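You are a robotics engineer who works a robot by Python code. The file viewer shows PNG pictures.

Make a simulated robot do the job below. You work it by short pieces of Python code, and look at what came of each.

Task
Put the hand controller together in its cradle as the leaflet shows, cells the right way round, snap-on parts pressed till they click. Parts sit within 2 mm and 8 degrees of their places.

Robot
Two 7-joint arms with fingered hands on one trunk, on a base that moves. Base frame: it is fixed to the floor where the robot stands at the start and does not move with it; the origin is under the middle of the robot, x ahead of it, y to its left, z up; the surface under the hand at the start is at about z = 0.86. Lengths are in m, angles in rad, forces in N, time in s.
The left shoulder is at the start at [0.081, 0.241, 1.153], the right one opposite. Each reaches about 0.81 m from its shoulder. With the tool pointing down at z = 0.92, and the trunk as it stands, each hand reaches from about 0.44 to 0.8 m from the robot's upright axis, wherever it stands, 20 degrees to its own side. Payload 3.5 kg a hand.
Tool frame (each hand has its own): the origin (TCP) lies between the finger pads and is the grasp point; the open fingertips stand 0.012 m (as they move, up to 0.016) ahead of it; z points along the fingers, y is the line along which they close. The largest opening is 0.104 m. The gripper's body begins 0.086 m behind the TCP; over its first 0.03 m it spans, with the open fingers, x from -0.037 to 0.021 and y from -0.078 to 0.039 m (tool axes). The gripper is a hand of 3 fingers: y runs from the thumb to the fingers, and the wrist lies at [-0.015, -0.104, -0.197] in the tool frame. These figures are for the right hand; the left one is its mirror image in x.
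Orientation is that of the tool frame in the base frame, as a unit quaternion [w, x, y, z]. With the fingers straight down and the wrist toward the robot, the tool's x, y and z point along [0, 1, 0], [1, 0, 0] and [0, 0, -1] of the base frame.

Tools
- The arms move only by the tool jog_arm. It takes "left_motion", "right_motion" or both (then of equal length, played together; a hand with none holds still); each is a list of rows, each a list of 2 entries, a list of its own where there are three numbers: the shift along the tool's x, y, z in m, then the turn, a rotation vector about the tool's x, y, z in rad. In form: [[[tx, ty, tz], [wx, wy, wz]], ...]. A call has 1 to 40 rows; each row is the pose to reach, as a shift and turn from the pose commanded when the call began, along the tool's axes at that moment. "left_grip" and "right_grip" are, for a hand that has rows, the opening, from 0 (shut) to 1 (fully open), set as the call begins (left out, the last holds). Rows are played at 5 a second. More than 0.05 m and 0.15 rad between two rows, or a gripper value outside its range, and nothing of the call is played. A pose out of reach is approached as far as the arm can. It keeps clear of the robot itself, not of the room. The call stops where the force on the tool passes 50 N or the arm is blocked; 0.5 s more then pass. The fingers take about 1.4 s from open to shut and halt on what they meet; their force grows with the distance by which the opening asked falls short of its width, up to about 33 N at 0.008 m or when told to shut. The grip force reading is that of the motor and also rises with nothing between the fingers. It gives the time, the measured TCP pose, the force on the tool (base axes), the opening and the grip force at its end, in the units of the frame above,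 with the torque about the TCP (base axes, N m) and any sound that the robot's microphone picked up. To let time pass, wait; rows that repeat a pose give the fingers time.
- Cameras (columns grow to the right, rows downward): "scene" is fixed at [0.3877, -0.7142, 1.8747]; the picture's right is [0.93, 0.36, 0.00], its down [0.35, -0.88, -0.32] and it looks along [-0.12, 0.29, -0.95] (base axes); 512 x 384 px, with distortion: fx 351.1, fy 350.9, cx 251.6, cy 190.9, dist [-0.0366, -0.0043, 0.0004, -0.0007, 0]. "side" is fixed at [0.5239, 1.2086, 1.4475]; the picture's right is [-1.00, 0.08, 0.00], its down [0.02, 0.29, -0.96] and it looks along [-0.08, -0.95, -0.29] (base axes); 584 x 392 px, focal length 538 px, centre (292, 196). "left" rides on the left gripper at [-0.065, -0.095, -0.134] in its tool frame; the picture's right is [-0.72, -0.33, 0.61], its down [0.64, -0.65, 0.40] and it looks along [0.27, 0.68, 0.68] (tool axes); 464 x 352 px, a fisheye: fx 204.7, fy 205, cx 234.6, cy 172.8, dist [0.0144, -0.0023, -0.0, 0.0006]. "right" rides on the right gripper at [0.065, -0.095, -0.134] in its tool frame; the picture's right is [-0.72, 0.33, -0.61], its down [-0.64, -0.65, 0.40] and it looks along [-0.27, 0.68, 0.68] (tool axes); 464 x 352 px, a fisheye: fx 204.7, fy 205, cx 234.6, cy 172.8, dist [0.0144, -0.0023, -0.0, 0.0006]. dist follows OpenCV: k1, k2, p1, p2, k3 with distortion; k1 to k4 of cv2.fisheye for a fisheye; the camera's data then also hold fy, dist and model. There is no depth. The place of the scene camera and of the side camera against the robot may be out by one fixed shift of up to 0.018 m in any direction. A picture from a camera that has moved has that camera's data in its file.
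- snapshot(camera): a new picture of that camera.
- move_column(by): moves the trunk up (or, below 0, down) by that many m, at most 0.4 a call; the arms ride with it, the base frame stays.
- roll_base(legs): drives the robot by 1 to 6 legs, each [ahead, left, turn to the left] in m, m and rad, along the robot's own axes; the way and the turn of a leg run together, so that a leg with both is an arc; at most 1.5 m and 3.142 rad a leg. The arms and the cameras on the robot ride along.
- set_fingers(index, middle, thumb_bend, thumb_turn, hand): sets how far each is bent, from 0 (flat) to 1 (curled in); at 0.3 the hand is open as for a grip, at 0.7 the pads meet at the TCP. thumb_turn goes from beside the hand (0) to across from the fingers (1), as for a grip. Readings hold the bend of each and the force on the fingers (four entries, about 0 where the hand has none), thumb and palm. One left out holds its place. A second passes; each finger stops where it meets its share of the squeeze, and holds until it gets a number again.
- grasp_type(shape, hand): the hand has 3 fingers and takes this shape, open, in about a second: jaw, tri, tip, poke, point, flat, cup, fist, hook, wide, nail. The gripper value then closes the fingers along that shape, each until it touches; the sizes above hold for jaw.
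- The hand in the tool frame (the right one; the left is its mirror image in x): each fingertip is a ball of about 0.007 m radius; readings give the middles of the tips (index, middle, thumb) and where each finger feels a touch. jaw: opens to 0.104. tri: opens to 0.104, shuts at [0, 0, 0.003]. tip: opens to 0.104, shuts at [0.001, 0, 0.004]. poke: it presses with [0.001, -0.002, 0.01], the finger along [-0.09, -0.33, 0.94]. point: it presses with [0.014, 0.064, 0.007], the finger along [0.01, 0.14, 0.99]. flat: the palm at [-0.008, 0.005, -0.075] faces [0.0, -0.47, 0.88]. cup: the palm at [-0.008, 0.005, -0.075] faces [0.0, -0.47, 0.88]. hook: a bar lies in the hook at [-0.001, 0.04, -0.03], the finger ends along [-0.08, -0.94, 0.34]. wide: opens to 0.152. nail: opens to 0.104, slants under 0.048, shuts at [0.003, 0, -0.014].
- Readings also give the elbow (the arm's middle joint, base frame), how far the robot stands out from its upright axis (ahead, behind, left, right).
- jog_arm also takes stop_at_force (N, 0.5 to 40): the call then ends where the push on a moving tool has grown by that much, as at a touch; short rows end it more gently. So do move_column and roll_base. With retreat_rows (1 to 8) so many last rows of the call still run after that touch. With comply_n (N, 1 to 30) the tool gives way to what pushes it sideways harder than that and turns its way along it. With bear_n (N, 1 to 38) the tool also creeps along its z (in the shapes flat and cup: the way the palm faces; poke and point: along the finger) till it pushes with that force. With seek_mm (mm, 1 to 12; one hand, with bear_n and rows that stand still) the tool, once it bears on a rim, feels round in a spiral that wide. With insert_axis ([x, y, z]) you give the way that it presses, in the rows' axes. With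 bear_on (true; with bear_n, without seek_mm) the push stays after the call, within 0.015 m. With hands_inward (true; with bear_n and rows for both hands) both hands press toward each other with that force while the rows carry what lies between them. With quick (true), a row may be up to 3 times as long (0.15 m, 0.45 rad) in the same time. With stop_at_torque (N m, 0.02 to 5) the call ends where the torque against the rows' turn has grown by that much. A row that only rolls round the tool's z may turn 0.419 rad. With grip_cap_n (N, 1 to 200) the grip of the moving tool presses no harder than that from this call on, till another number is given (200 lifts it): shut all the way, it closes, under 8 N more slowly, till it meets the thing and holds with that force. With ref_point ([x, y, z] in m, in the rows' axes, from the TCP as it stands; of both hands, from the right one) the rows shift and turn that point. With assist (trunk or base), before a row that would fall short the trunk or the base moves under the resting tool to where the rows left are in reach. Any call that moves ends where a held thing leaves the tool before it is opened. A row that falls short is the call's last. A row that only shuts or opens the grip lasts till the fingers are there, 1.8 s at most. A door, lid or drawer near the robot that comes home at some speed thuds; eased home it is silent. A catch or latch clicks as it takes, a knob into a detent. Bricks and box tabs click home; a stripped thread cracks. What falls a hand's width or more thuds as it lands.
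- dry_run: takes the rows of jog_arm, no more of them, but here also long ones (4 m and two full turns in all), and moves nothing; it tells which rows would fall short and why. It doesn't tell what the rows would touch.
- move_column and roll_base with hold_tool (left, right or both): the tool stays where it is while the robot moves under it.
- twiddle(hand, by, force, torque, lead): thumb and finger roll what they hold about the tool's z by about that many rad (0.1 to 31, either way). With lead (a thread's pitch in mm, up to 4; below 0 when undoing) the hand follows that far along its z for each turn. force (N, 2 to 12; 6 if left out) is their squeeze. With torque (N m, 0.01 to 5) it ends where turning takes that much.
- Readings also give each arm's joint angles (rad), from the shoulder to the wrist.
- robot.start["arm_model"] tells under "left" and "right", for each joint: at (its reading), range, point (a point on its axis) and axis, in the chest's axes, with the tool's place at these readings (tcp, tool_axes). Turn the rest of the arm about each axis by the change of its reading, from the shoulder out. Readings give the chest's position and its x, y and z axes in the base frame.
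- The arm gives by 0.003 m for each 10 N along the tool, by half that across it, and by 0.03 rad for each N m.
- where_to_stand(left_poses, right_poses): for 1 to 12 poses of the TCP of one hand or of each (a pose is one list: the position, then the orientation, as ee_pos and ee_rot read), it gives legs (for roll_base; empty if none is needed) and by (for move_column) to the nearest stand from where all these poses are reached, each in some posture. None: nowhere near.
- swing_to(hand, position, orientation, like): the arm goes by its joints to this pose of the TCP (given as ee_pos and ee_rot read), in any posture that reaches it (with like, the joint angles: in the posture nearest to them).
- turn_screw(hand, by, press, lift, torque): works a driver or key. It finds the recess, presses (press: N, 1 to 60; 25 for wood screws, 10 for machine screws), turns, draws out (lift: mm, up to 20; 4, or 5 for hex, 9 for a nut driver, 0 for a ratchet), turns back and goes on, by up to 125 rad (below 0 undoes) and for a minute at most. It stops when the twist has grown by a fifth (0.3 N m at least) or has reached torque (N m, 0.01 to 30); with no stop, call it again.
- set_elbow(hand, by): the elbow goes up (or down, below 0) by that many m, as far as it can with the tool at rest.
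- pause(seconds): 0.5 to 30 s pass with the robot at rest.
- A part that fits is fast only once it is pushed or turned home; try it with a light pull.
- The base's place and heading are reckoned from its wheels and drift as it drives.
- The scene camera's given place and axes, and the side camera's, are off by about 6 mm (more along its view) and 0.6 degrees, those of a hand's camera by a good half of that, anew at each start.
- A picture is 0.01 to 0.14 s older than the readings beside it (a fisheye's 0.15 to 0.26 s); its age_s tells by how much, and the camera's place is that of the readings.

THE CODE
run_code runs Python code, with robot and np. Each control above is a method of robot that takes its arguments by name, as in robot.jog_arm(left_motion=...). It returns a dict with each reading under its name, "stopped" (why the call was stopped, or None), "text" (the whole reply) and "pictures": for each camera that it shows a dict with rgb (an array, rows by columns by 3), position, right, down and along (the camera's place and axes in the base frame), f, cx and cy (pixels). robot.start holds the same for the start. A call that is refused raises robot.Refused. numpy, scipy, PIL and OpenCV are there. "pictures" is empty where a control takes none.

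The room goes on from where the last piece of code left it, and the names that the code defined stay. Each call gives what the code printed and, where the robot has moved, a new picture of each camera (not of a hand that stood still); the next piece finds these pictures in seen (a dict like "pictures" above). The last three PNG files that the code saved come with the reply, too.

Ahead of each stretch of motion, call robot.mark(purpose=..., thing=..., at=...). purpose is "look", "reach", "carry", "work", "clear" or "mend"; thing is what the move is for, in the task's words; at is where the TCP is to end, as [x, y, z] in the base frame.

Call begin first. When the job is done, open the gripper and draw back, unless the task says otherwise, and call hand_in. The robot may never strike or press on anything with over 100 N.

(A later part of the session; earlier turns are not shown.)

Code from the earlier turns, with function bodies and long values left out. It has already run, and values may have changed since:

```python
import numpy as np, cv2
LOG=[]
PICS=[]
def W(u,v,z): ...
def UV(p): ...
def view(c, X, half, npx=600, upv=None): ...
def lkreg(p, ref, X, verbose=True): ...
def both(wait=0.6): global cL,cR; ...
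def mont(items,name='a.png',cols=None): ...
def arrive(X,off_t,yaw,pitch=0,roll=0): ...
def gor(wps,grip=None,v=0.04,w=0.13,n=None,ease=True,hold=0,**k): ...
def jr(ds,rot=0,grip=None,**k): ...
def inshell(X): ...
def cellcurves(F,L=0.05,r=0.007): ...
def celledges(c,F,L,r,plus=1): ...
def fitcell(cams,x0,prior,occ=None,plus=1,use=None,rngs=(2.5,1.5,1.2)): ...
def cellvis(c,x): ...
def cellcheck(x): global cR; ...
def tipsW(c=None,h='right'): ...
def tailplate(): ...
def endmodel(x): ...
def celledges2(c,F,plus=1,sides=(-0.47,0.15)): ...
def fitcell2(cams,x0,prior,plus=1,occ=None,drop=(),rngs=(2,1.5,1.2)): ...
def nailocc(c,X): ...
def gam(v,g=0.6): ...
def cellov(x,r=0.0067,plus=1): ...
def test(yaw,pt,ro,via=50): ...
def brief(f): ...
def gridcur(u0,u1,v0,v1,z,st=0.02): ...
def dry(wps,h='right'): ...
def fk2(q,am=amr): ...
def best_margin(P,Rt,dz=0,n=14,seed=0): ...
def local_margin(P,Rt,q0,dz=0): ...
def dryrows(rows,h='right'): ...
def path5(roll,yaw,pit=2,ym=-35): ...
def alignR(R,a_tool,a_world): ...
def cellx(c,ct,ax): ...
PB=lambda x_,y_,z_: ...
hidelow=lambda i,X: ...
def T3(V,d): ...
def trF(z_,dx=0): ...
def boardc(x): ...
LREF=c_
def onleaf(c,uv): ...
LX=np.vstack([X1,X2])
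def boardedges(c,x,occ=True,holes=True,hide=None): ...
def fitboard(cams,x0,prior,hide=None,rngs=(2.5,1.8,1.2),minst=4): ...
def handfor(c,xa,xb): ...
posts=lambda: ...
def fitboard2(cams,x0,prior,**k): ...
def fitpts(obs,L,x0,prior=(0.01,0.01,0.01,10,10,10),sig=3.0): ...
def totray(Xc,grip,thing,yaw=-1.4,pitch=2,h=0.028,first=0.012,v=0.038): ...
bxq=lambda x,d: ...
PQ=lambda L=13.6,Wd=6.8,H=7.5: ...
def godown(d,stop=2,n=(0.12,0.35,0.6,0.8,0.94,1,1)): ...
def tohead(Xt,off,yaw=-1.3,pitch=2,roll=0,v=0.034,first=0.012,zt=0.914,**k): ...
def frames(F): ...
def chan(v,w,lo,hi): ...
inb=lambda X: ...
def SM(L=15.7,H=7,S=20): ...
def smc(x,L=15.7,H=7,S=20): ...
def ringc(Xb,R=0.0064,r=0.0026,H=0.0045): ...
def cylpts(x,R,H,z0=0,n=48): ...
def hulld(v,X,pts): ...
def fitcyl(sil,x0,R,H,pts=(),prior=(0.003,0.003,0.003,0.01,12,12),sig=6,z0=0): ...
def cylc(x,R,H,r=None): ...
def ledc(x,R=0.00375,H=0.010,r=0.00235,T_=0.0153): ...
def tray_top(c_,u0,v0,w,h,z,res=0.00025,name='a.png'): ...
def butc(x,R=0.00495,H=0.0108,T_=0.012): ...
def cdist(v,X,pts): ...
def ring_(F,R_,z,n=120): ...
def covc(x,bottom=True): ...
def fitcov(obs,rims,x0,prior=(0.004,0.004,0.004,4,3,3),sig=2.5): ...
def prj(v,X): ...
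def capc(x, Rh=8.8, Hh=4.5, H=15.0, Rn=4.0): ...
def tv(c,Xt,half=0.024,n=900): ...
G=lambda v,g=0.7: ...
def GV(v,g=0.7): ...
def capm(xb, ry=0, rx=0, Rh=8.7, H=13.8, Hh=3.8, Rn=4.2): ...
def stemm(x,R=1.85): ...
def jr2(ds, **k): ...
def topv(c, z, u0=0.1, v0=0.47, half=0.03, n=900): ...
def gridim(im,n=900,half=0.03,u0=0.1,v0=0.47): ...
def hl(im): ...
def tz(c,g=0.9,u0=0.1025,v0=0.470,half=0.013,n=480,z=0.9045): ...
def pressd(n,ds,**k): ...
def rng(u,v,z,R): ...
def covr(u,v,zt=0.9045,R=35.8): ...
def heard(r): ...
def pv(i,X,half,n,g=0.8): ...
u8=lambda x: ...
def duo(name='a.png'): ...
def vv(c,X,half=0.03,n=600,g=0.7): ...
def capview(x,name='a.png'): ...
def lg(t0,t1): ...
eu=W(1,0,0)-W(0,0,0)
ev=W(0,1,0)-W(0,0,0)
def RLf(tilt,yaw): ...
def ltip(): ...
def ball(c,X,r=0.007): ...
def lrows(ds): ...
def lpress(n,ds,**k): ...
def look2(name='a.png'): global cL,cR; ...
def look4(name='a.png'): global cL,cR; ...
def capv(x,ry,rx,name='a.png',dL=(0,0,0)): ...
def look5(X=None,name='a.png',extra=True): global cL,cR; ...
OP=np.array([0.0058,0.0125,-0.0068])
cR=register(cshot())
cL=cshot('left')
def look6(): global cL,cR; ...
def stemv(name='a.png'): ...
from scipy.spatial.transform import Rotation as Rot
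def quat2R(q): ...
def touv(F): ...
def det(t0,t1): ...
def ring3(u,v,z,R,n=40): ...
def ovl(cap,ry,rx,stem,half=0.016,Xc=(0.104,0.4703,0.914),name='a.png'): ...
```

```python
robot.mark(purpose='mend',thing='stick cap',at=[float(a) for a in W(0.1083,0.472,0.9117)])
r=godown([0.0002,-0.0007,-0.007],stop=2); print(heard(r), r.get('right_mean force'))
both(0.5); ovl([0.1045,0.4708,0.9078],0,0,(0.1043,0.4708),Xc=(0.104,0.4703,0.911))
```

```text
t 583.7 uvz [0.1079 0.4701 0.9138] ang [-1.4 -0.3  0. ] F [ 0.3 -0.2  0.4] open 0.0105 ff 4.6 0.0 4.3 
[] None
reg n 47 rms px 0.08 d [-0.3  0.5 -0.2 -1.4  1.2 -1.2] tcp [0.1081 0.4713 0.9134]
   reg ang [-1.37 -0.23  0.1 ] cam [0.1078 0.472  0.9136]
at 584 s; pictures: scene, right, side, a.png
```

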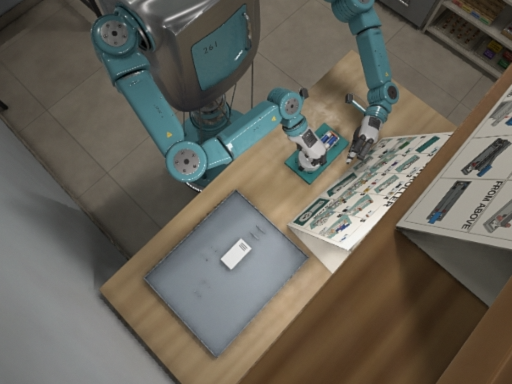

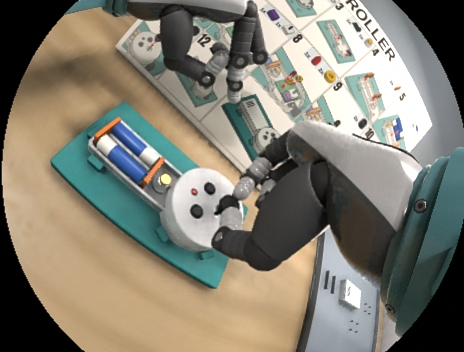

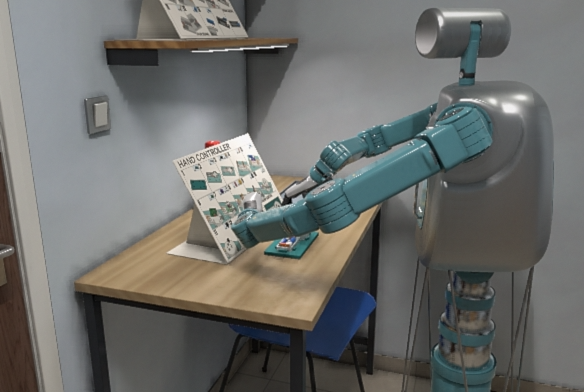

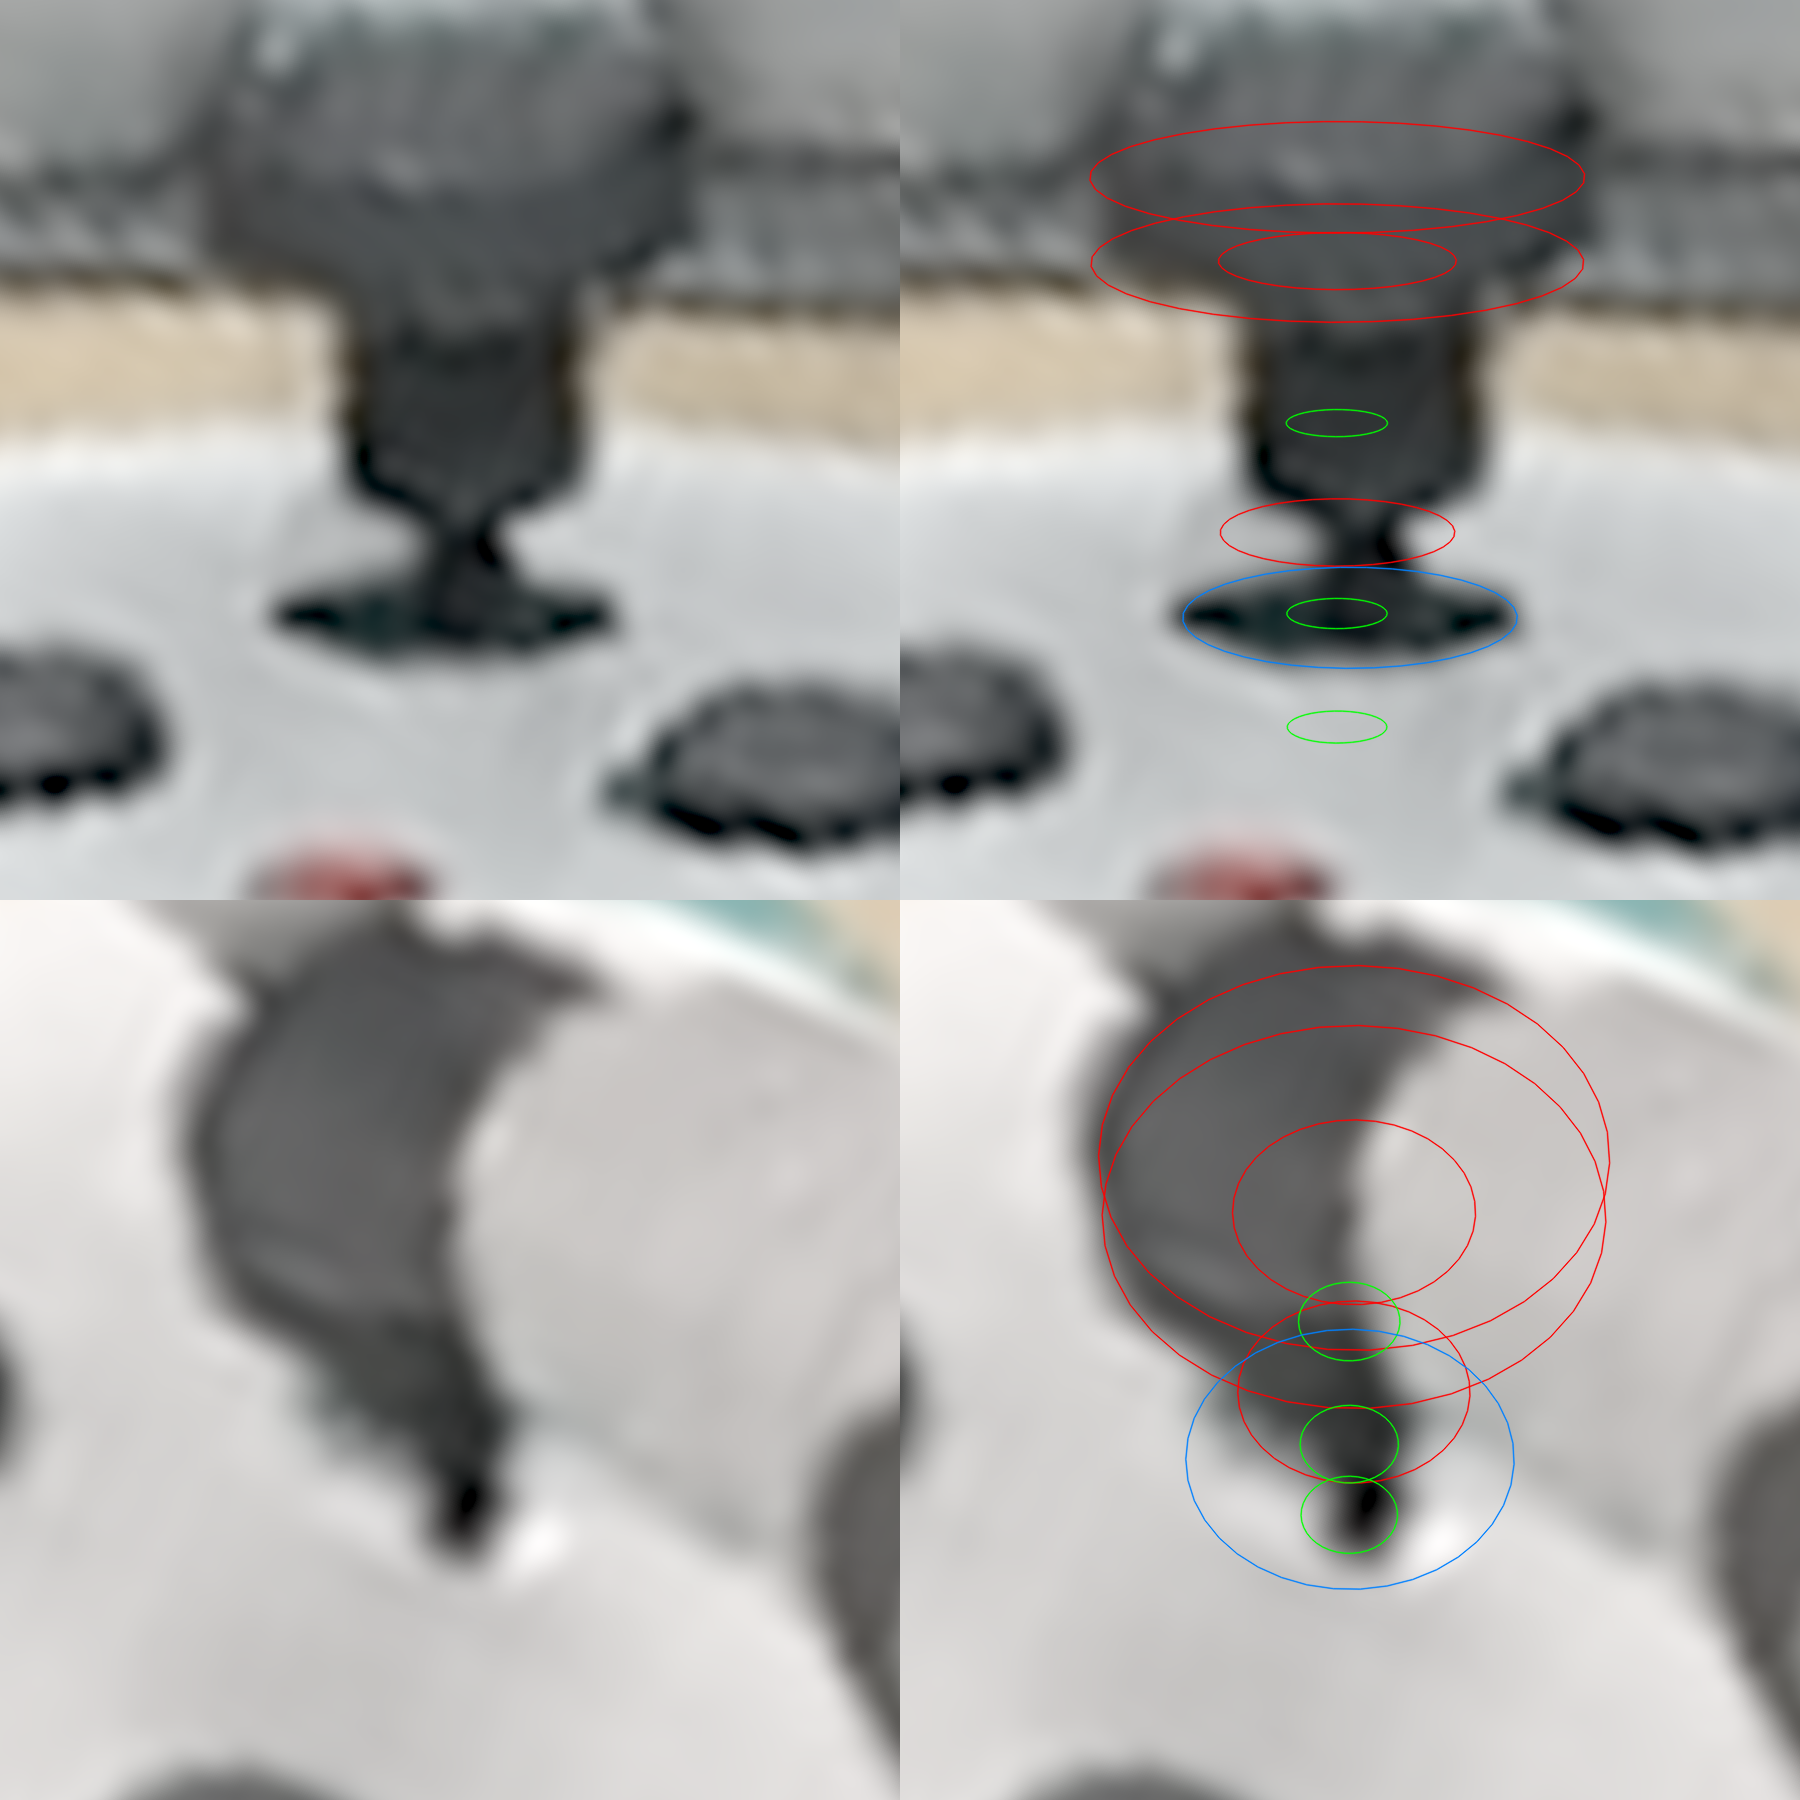

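```python
r=jr([(0.0001,0.0002,-0.0008),(0.0001,0.0004,-0.0016),(0.0001,0.0004,-0.002),(0.0001,0.0004,-0.002)],stop_at_force=2); print(heard(r), r.get('right_mean force'))
r=jr([(0,0,0),(0,0,0),(0,0,0.001),(0,-0.0005,0.004),(0,-0.002,0.008),(0,-0.003,0.0105),(0,-0.003,0.0105)],grip=0.24); print(heard(r))
both(0.5); ovl([0.1045,0.4700,0.9068],0,0,None,Xc=(0.104,0.4703,0.912))
```

```text
t 584.7 uvz [0.108  0.4707 0.9115] ang [-1.4 -0.3  0. ] F [ 0.2 -0.   0.6] open 0.0105 ff 4.4 0.1 3.9 
[] None
t 587.2 uvz [0.107  0.4676 0.9219] ang [-1.4 -0.3  0. ] F [-0.   0.9 -0.6] open 0.0249 ff 0.1 0.0 0.0 
[]
reg n 49 rms px 0.10 d [ 0.9  0.3  0.4 -0.7  0.6 -0.4] tcp [0.1072 0.4686 0.9212]
   reg ang [-1.41 -0.25  0.14] cam [0.1062 0.4684 0.921 ]
at 587 s; pictures: scene, right, side, a.png
```

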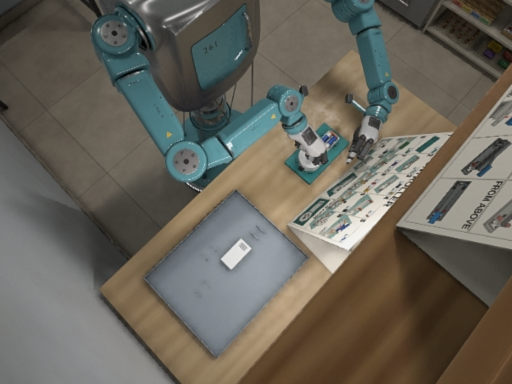

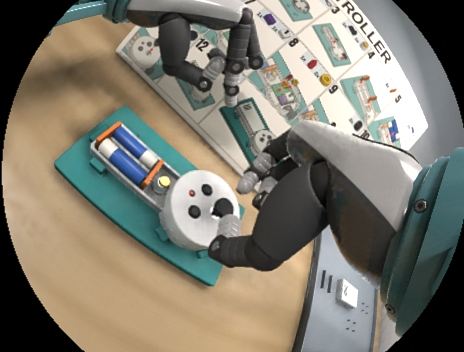

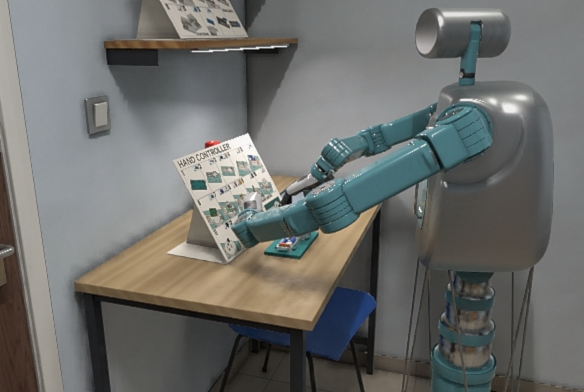

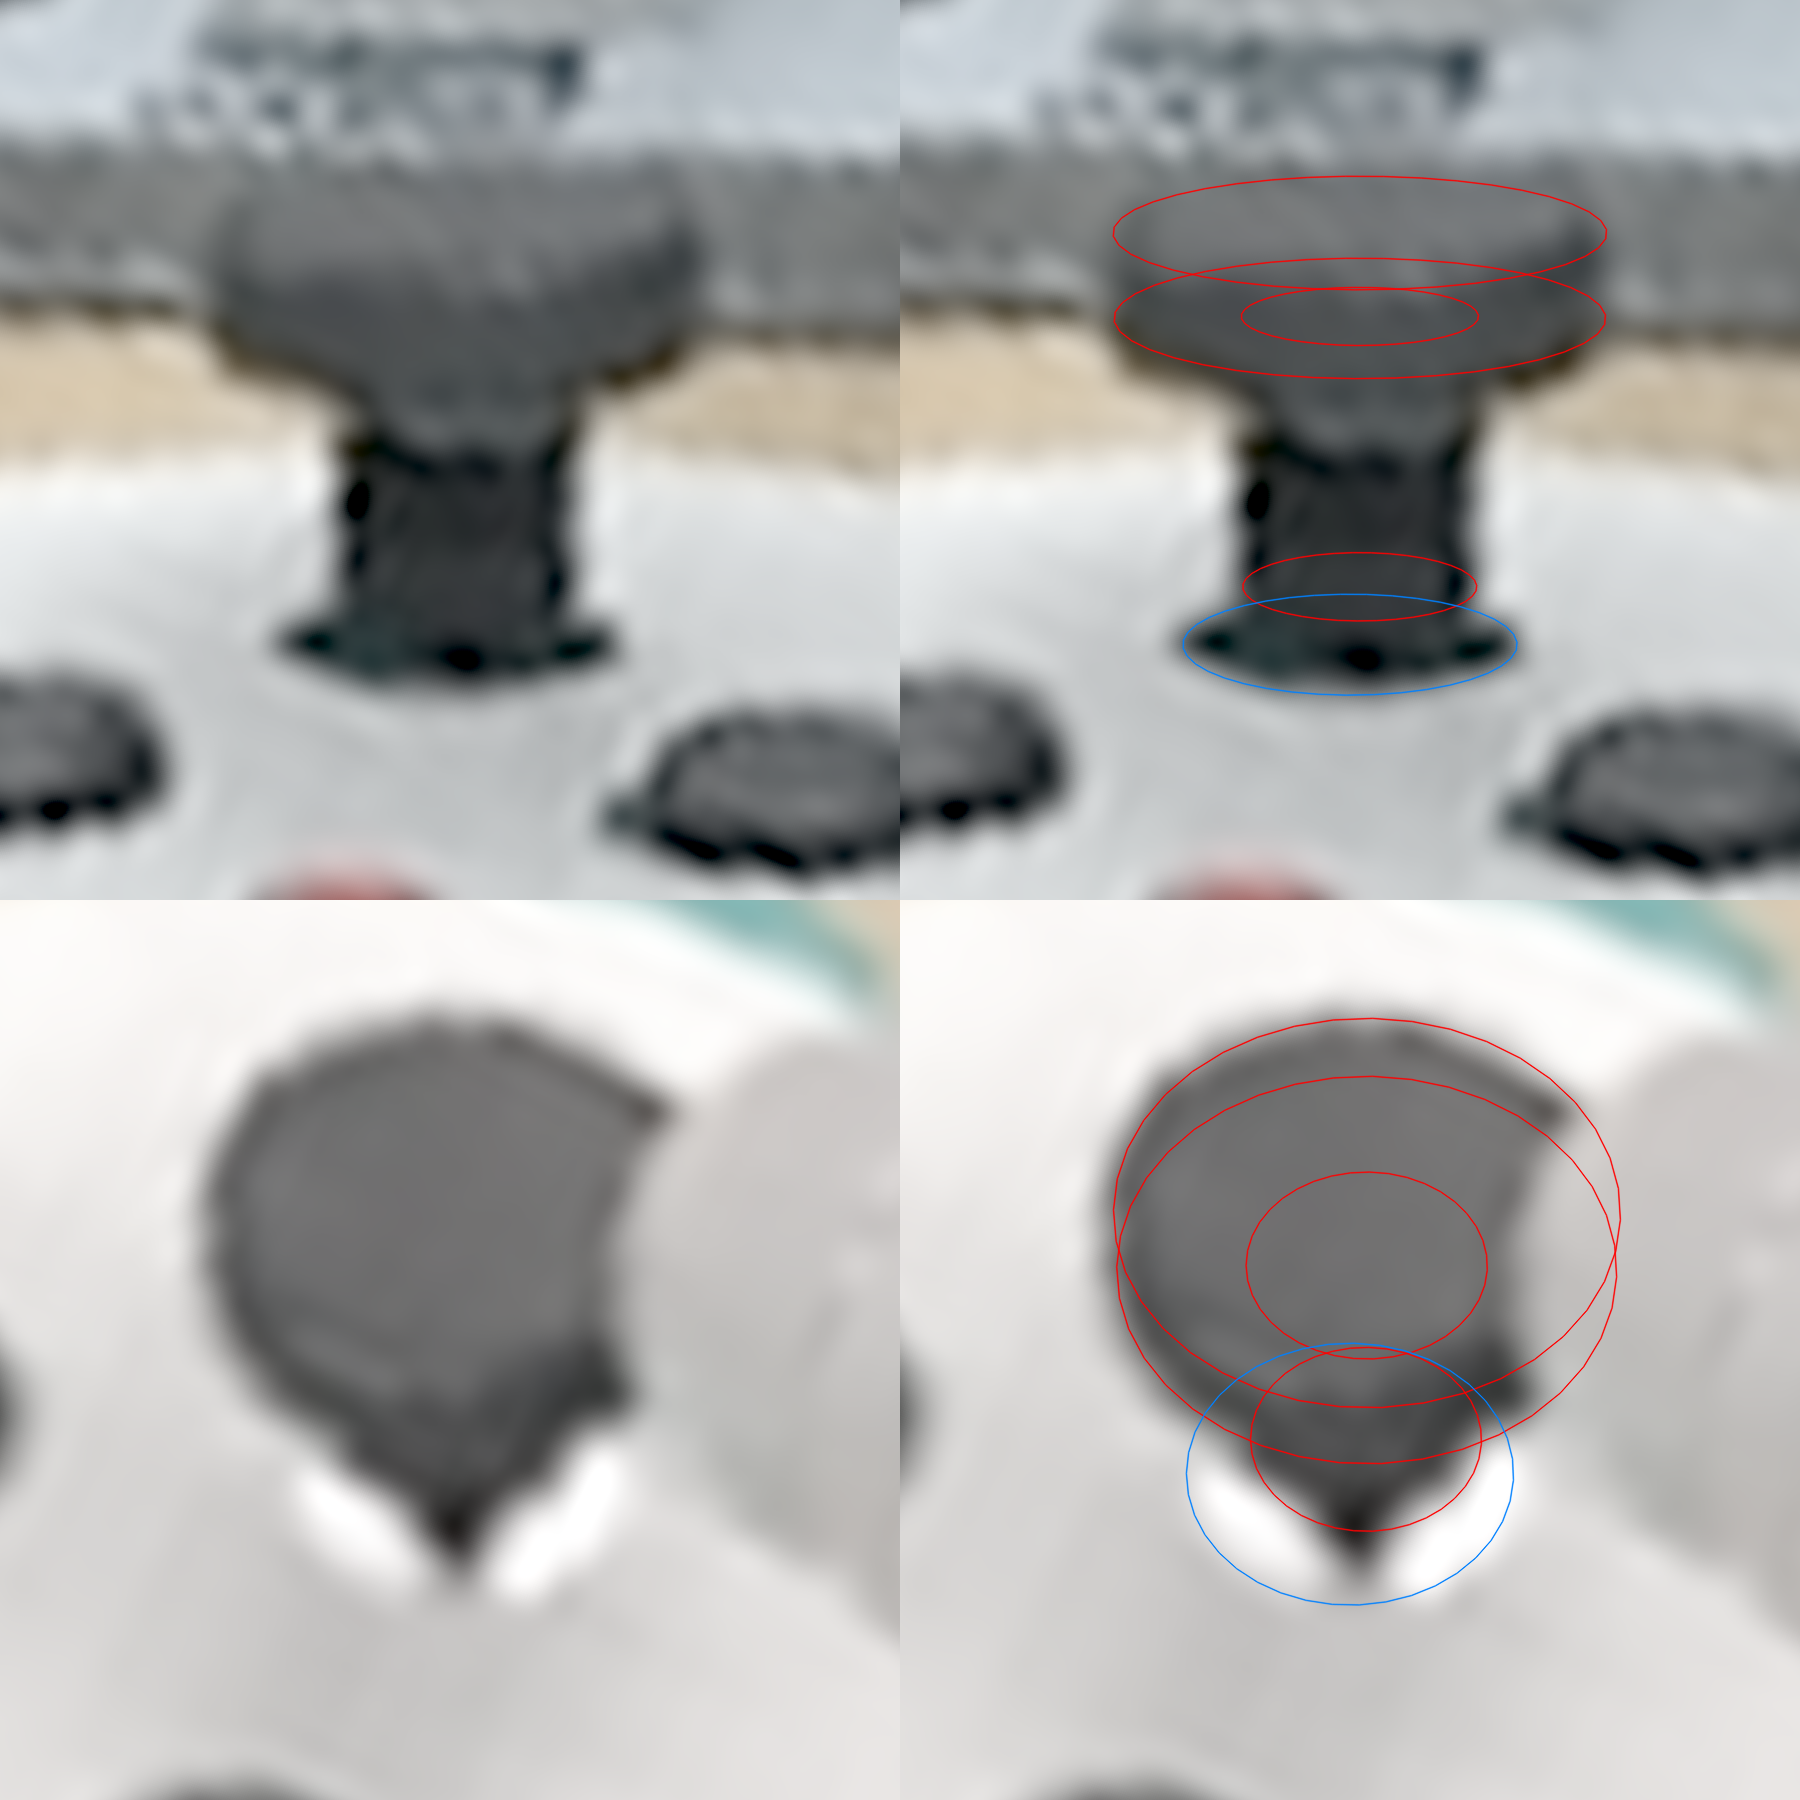

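```python
p,R=arrive(W(0.1042,0.4693,0.9203+0.003),OP,-1.5,-6,0); print(UV(p))
robot.mark(purpose='reach',thing='stick cap',at=[float(a) for a in p])
r=gor([(p,R)],grip=0.05,v=0.012,hold=2); print(heard(r))
both(0.5); ovl([0.1044,0.4701,0.9065],0,0,None,half=0.02,Xc=(0.104,0.4703,0.92))
print([(i,PICS[i].get('t')) for i in range(len(PICS)-60,len(PICS))] if 't' in PICS[-1] else PICS[-1].keys())
```

```text
[0.1097 0.456  0.9178]
t 588.9 uvz [0.1104 0.4572 0.9187] ang [-1.6 -0.2 -6.1] F [0.8 0.5 0.6] open 0.0061 ff 0.0 0.0 0.0 
[]
reg n 47 rms px 0.10 d [-0.7  0.1  0.4 -1.1 -0.6 -0.6] tcp [0.1102 0.4565 0.9172]
   reg ang [-1.43 -0.28 -6.14] cam [0.1105 0.4569 0.918 ]
dict_keys(['position', 'right', 'down', 'along', 'f', 'cx', 'cy', 'fy', 'dist', 'model', 'age_s', 'rgb', 'sd', 'r', 'st', 'cam', 'tag', 'mask'])
at 589 s; pictures: scene, right, side, a.png
```

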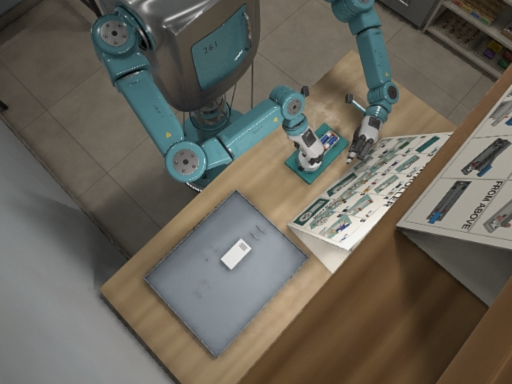

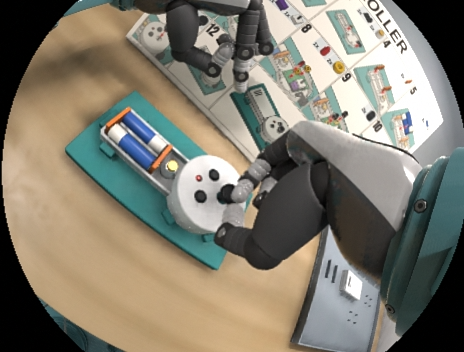

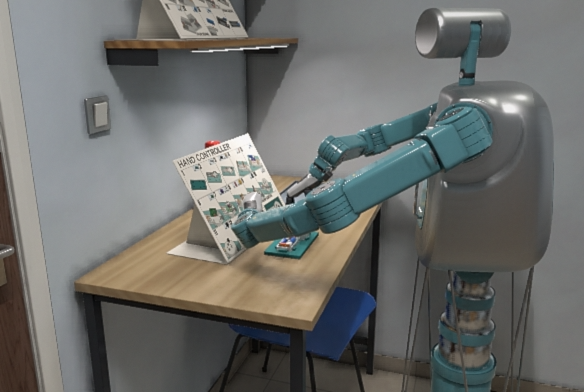

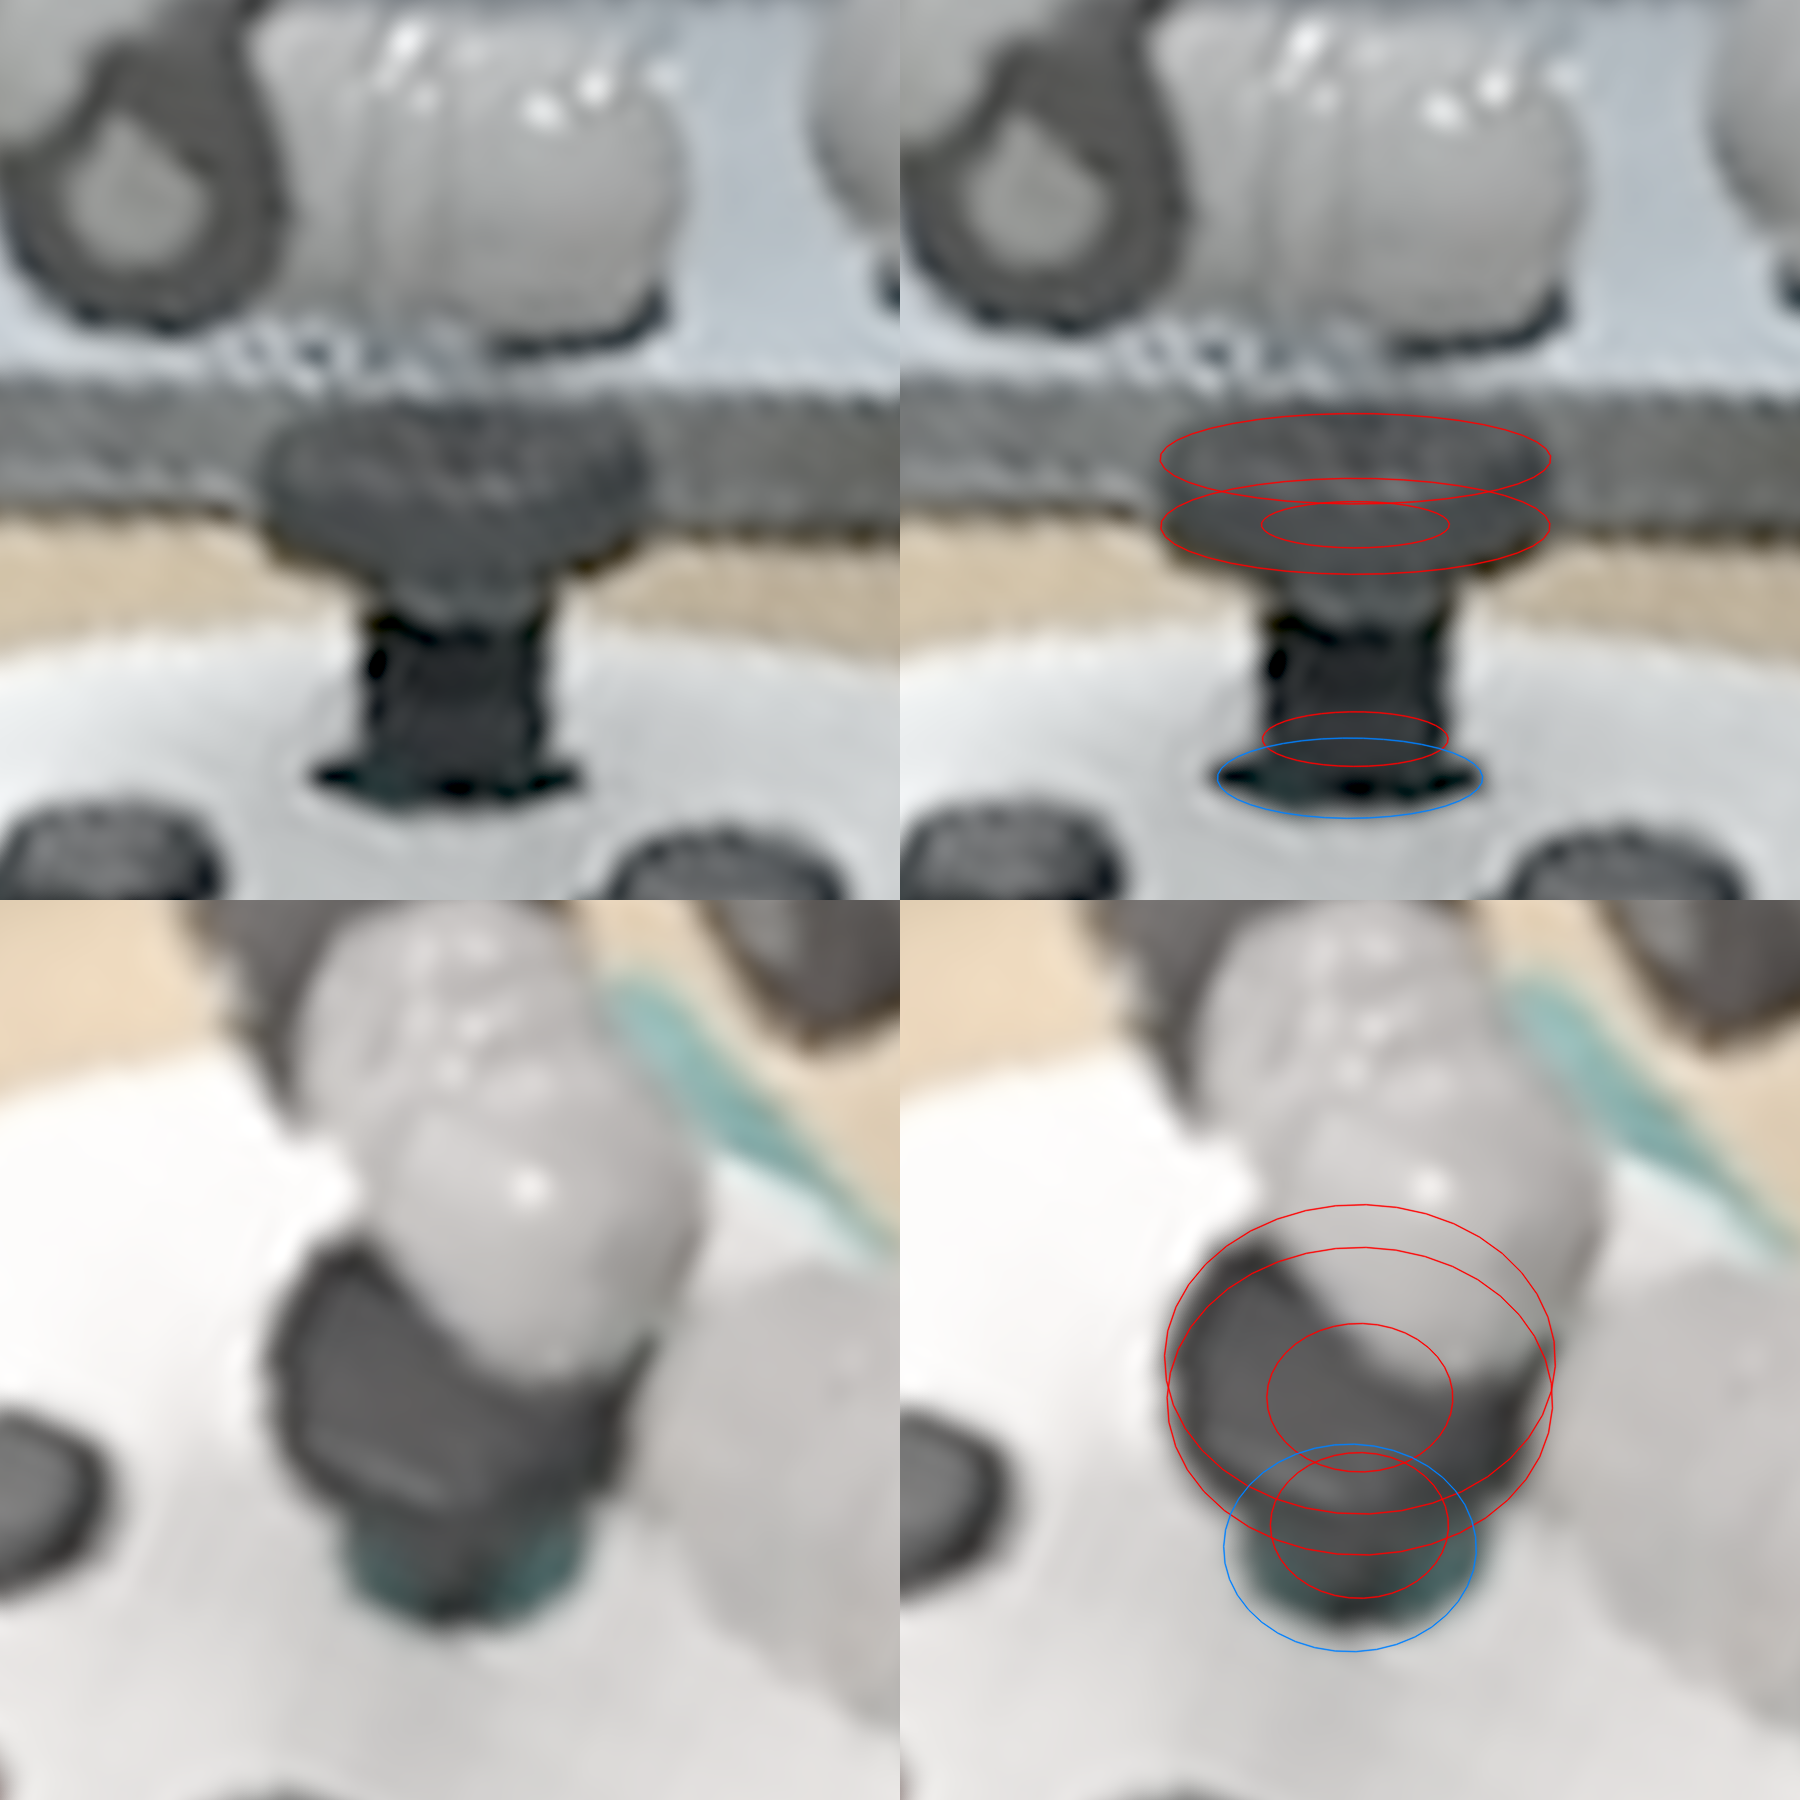

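```python
idx=[(i,PICS[i]['cam'],PICS[i]['r']['t'] if isinstance(PICS[i].get('r'),dict) and 't' in PICS[i]['r'] else None) for i in range(len(PICS)-70,len(PICS))]
print([x for x in idx if x[2] is not None and 535<x[2]<552])
```

```text
[]
at 589 s; pictures: none, as the robot has not moved
```

```python
c_=PICS[-1]; print(len(PICS), c_['cam'], c_['tag'], type(c_['r']), type(c_['st']), type(c_['sd']))
if isinstance(c_['r'],dict): print(list(c_['r'].keys())[:12])
if isinstance(c_['st'],dict): print(list(c_['st'].keys())[:12])
else: print(str(c_['st'])[:200])
print([(i,PICS[i]['cam'],str(PICS[i]['tag'])[:12]) for i in range(len(PICS)-50,len(PICS))])
```

```text
437 left  <class 'dict'> <class 'dict'> <class 'numpy.float32'>
['stopped', 'text', 'taken']
['stopped', 'text', 't', 'left_ee_pos', 'left_ee_rot', 'left_wrist_force', 'left_wrist_torque', 'left_opening', 'left_grasp_force', 'left_shape', 'left_bend', 'left_finger forces']
[(387, 'right', ''), (388, 'left', ''), (389, 'right', ''), (390, 'left', ''), (391, 'right', ''), (392, 'left', ''), (393, 'right', ''), (394, 'left', ''), (395, 'right', ''), (396, 'left', ''), (397, 'right', ''), (398, 'left', ''), (399, 'right', ''), (400, 'left', ''), (401, 'right', ''), (402, 'left', ''), (403, 'right', ''), (404, 'left', ''), (405, 'right', ''), (406, 'left', ''), (407, 'right', ''), (408, 'left', ''), (409, 'right', ''), (410, 'left', ''), (411, 'right', ''), (412, 'left', ''), (413, 'right', ''), (414, 'left', ''), (415, 'right', ''), (416, 'left', ''), (417, 'right', ''), (418, 'left', ''), (419, 'right', ''), (420, 'left', ''), (421, 'right', ''), (422, 'left', ''), (423, 'right', ''), (424, 'left', ''), (425, 'right', ''), (426, 'left', ''), (427, 'right', ''), (428, 'left', ''), (429, 'right', ''), (430, 'left', ''),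 (431, 'right', ''), (432, 'left', ''), (433, 'right', ''), (434, 'left', ''), (435, 'right', ''), (436, 'left', '')]
at 589 s; pictures: none, as the robot has not moved
```

```python
sel=[(i,PICS[i]['st']['t']) for i in range(len(PICS)) if PICS[i]['cam']=='left' and isinstance(PICS[i].get('st'),dict) and 536<PICS[i]['st'].get('t',0)<551]
print(sel)
import cv2
ims=[]
def lab(im,s):
    im=np.ascontiguousarray(im).copy(); cv2.putText(im,s,(8,30),cv2.FONT_HERSHEY_SIMPLEX,1,(255,0,0),2); 
    n=im.shape[1]
    for x in (n//2,): cv2.line(im,(x,0),(x,im.shape[0]),(0,255,255),1)
    return im
seenT=set()
for i,t in sel:
    if t in seenT: continue
    seenT.add(t)
    cc=lkreg(PICS[i],LREF,LX,False)
    ims.append(lab(vv(cc,W(0.104,0.4703,0.918),0.02,600,0.55),str(t)))
ims.append(lab(vv(cL,W(0.104,0.4703,0.918),0.02,600,0.55),'now'))
mont(ims[-9:],'a.png',3)
```

```text
[(384, 536.6), (386, 538.6), (388, 541.1), (390, 542.9), (392, 544.7), (394, 546.7), (396, 548.6), (398, 550.2)]
at 589 s; pictures: a.png
```

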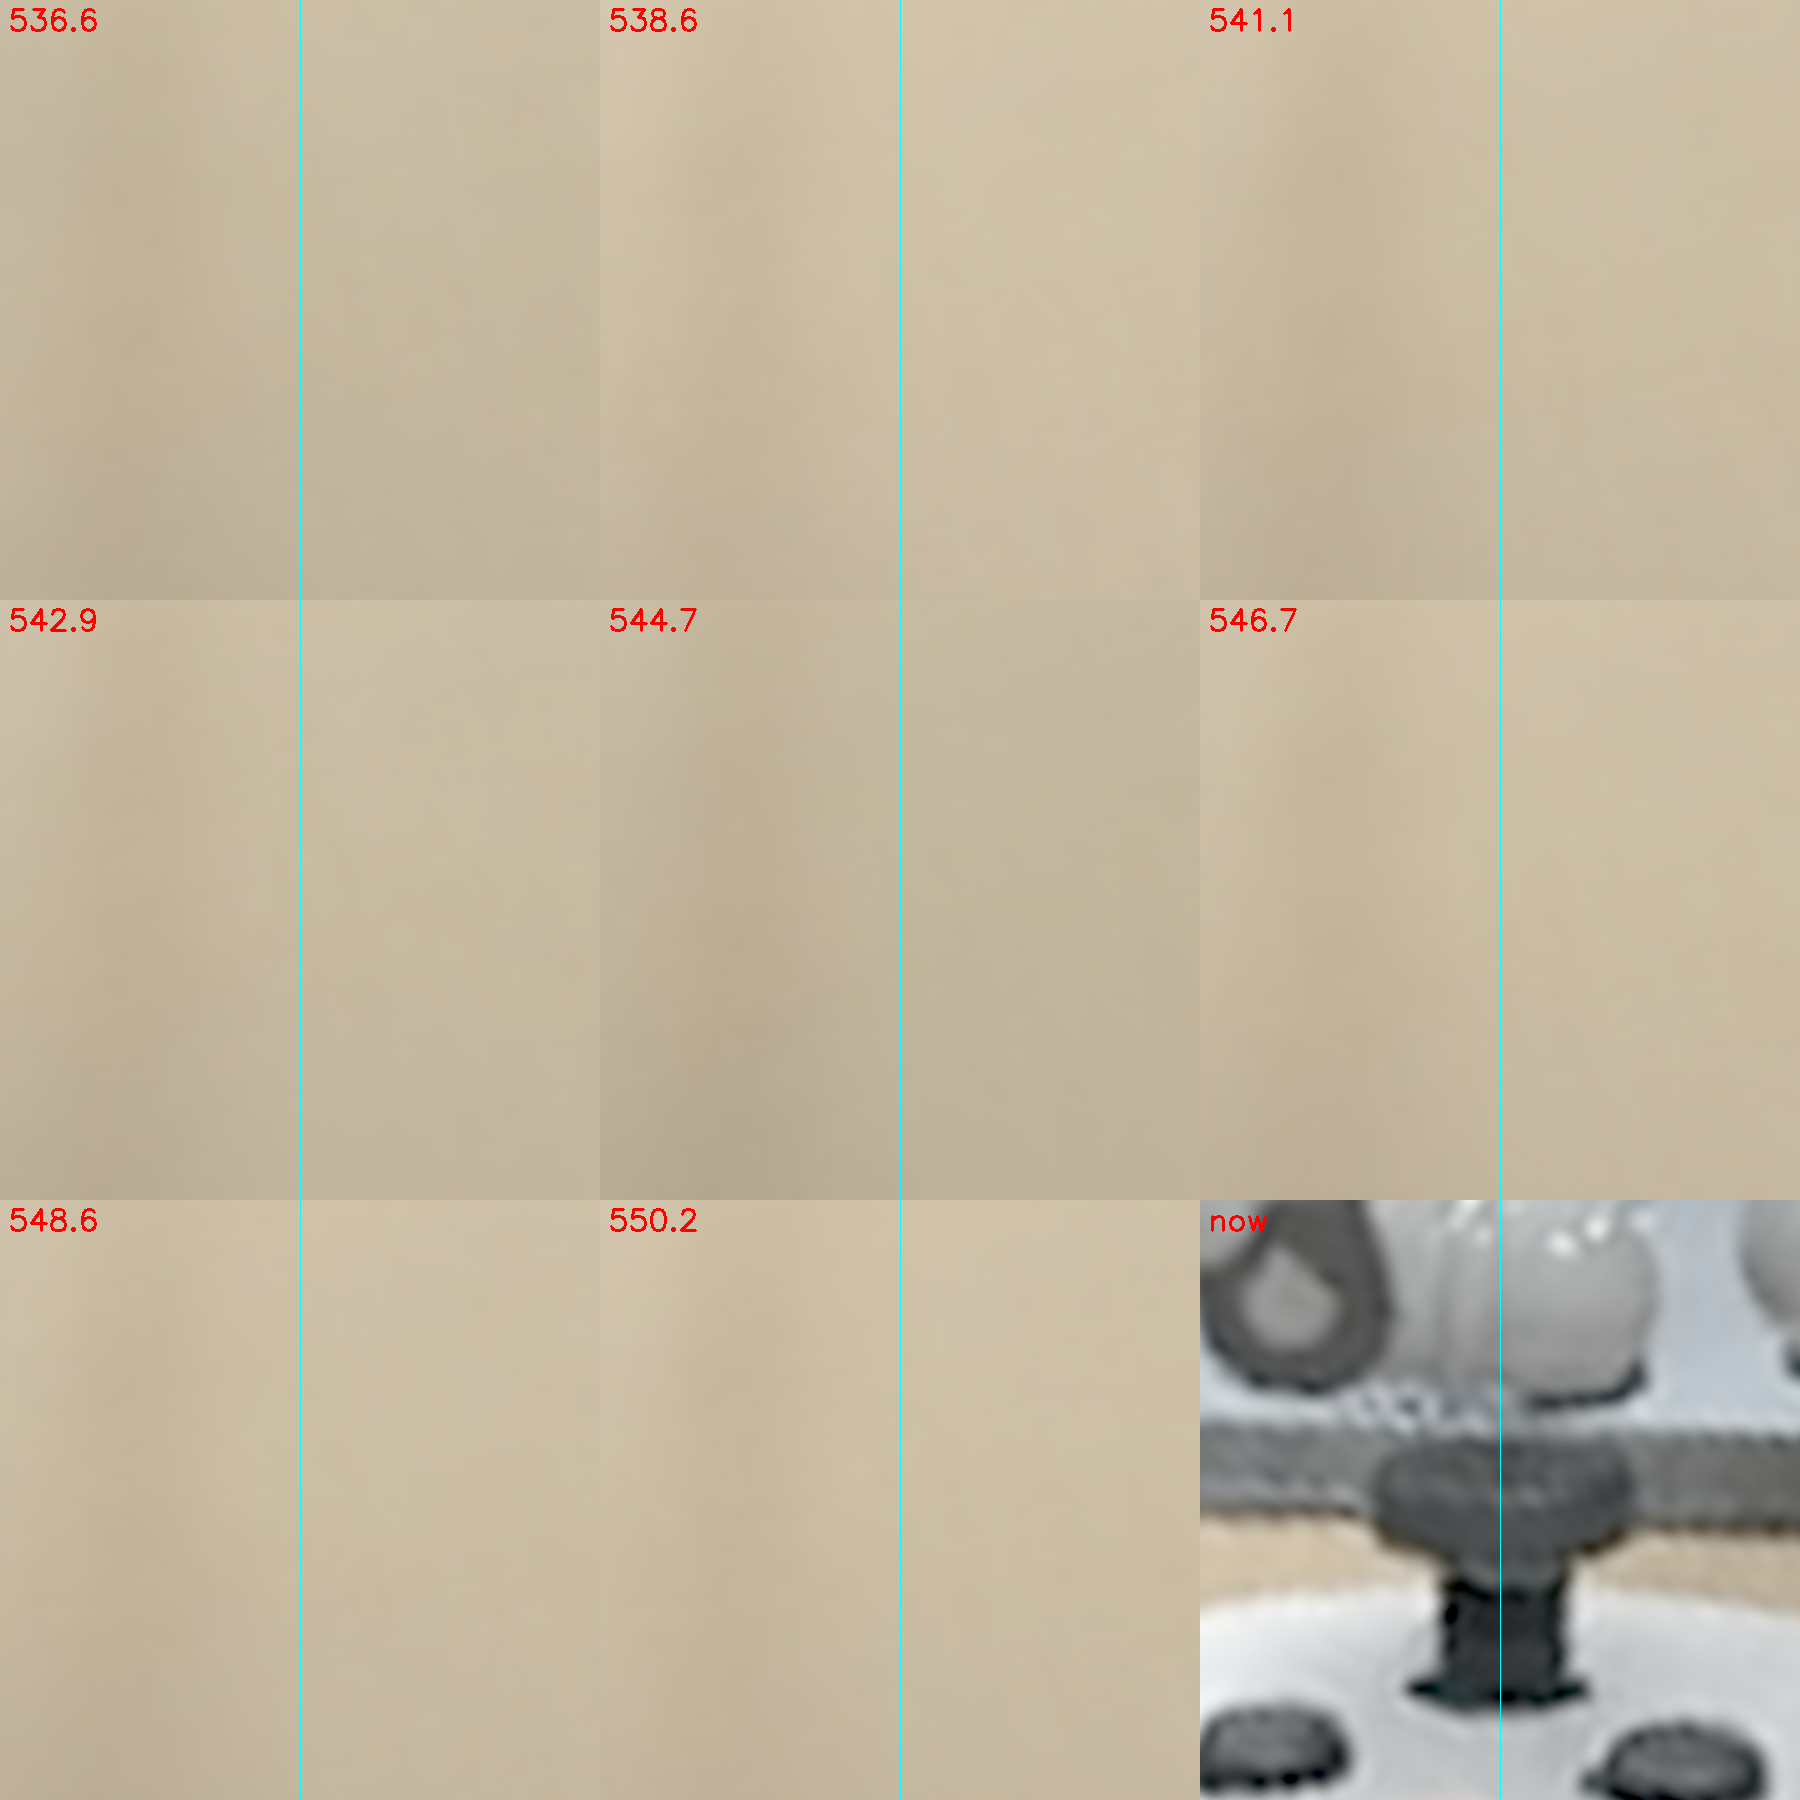

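```python
for i,t in sel:
    st=PICS[i]['st']; print(t,UV(np.array(st['left_ee_pos'])),st['left_wrist_force'],np.round(UV(np.array(PICS[i]['position'])),4))
print(np.round(UV(np.array(cL['position'])),4), np.round(UV(np.array(PICS[-1]['position'])),4))
ims=[]
for i,t in sel[1:]:
    ims.append(lab(vv(PICS[i],W(0.104,0.4703,0.918),0.024,600,0.55),str(t)))
ims.append(lab(vv(PICS[-1],W(0.104,0.4703,0.918),0.024,600,0.55),'now'))
mont(ims,'a.png',3)
```

```text
536.6 [0.0605 0.4714 0.9085] [-1.4, 4.3, 13.6] [-0.0878  0.3811  0.9406]
538.6 [0.0604 0.4714 0.9084] [-0.6, 4.1, 13.1] [-0.0879  0.3812  0.9405]
541.1 [0.0604 0.4713 0.9084] [-1.2, 3.3, 13.0] [-0.0878  0.381   0.9405]
542.9 [0.0605 0.4713 0.9084] [-1.3, 3.6, 13.0] [-0.0877  0.3809  0.9405]
544.7 [0.0606 0.4724 0.9085] [-1.1, 3.7, 14.4] [-0.0877  0.3812  0.9406]
546.7 [0.0606 0.4724 0.9085] [-1.2, 4.5, 14.1] [-0.0876  0.3811  0.9405]
548.6 [0.0606 0.4723 0.9084] [-1.1, 3.1, 13.5] [-0.0876  0.3809  0.9404]
550.2 [0.0606 0.4724 0.9085] [-1.5, 3.7, 13.1] [-0.0877  0.3812  0.9405]
[-0.0841  0.4511  0.9646] [-0.0838  0.4531  0.9642]
at 589 s; pictures: a.png
```

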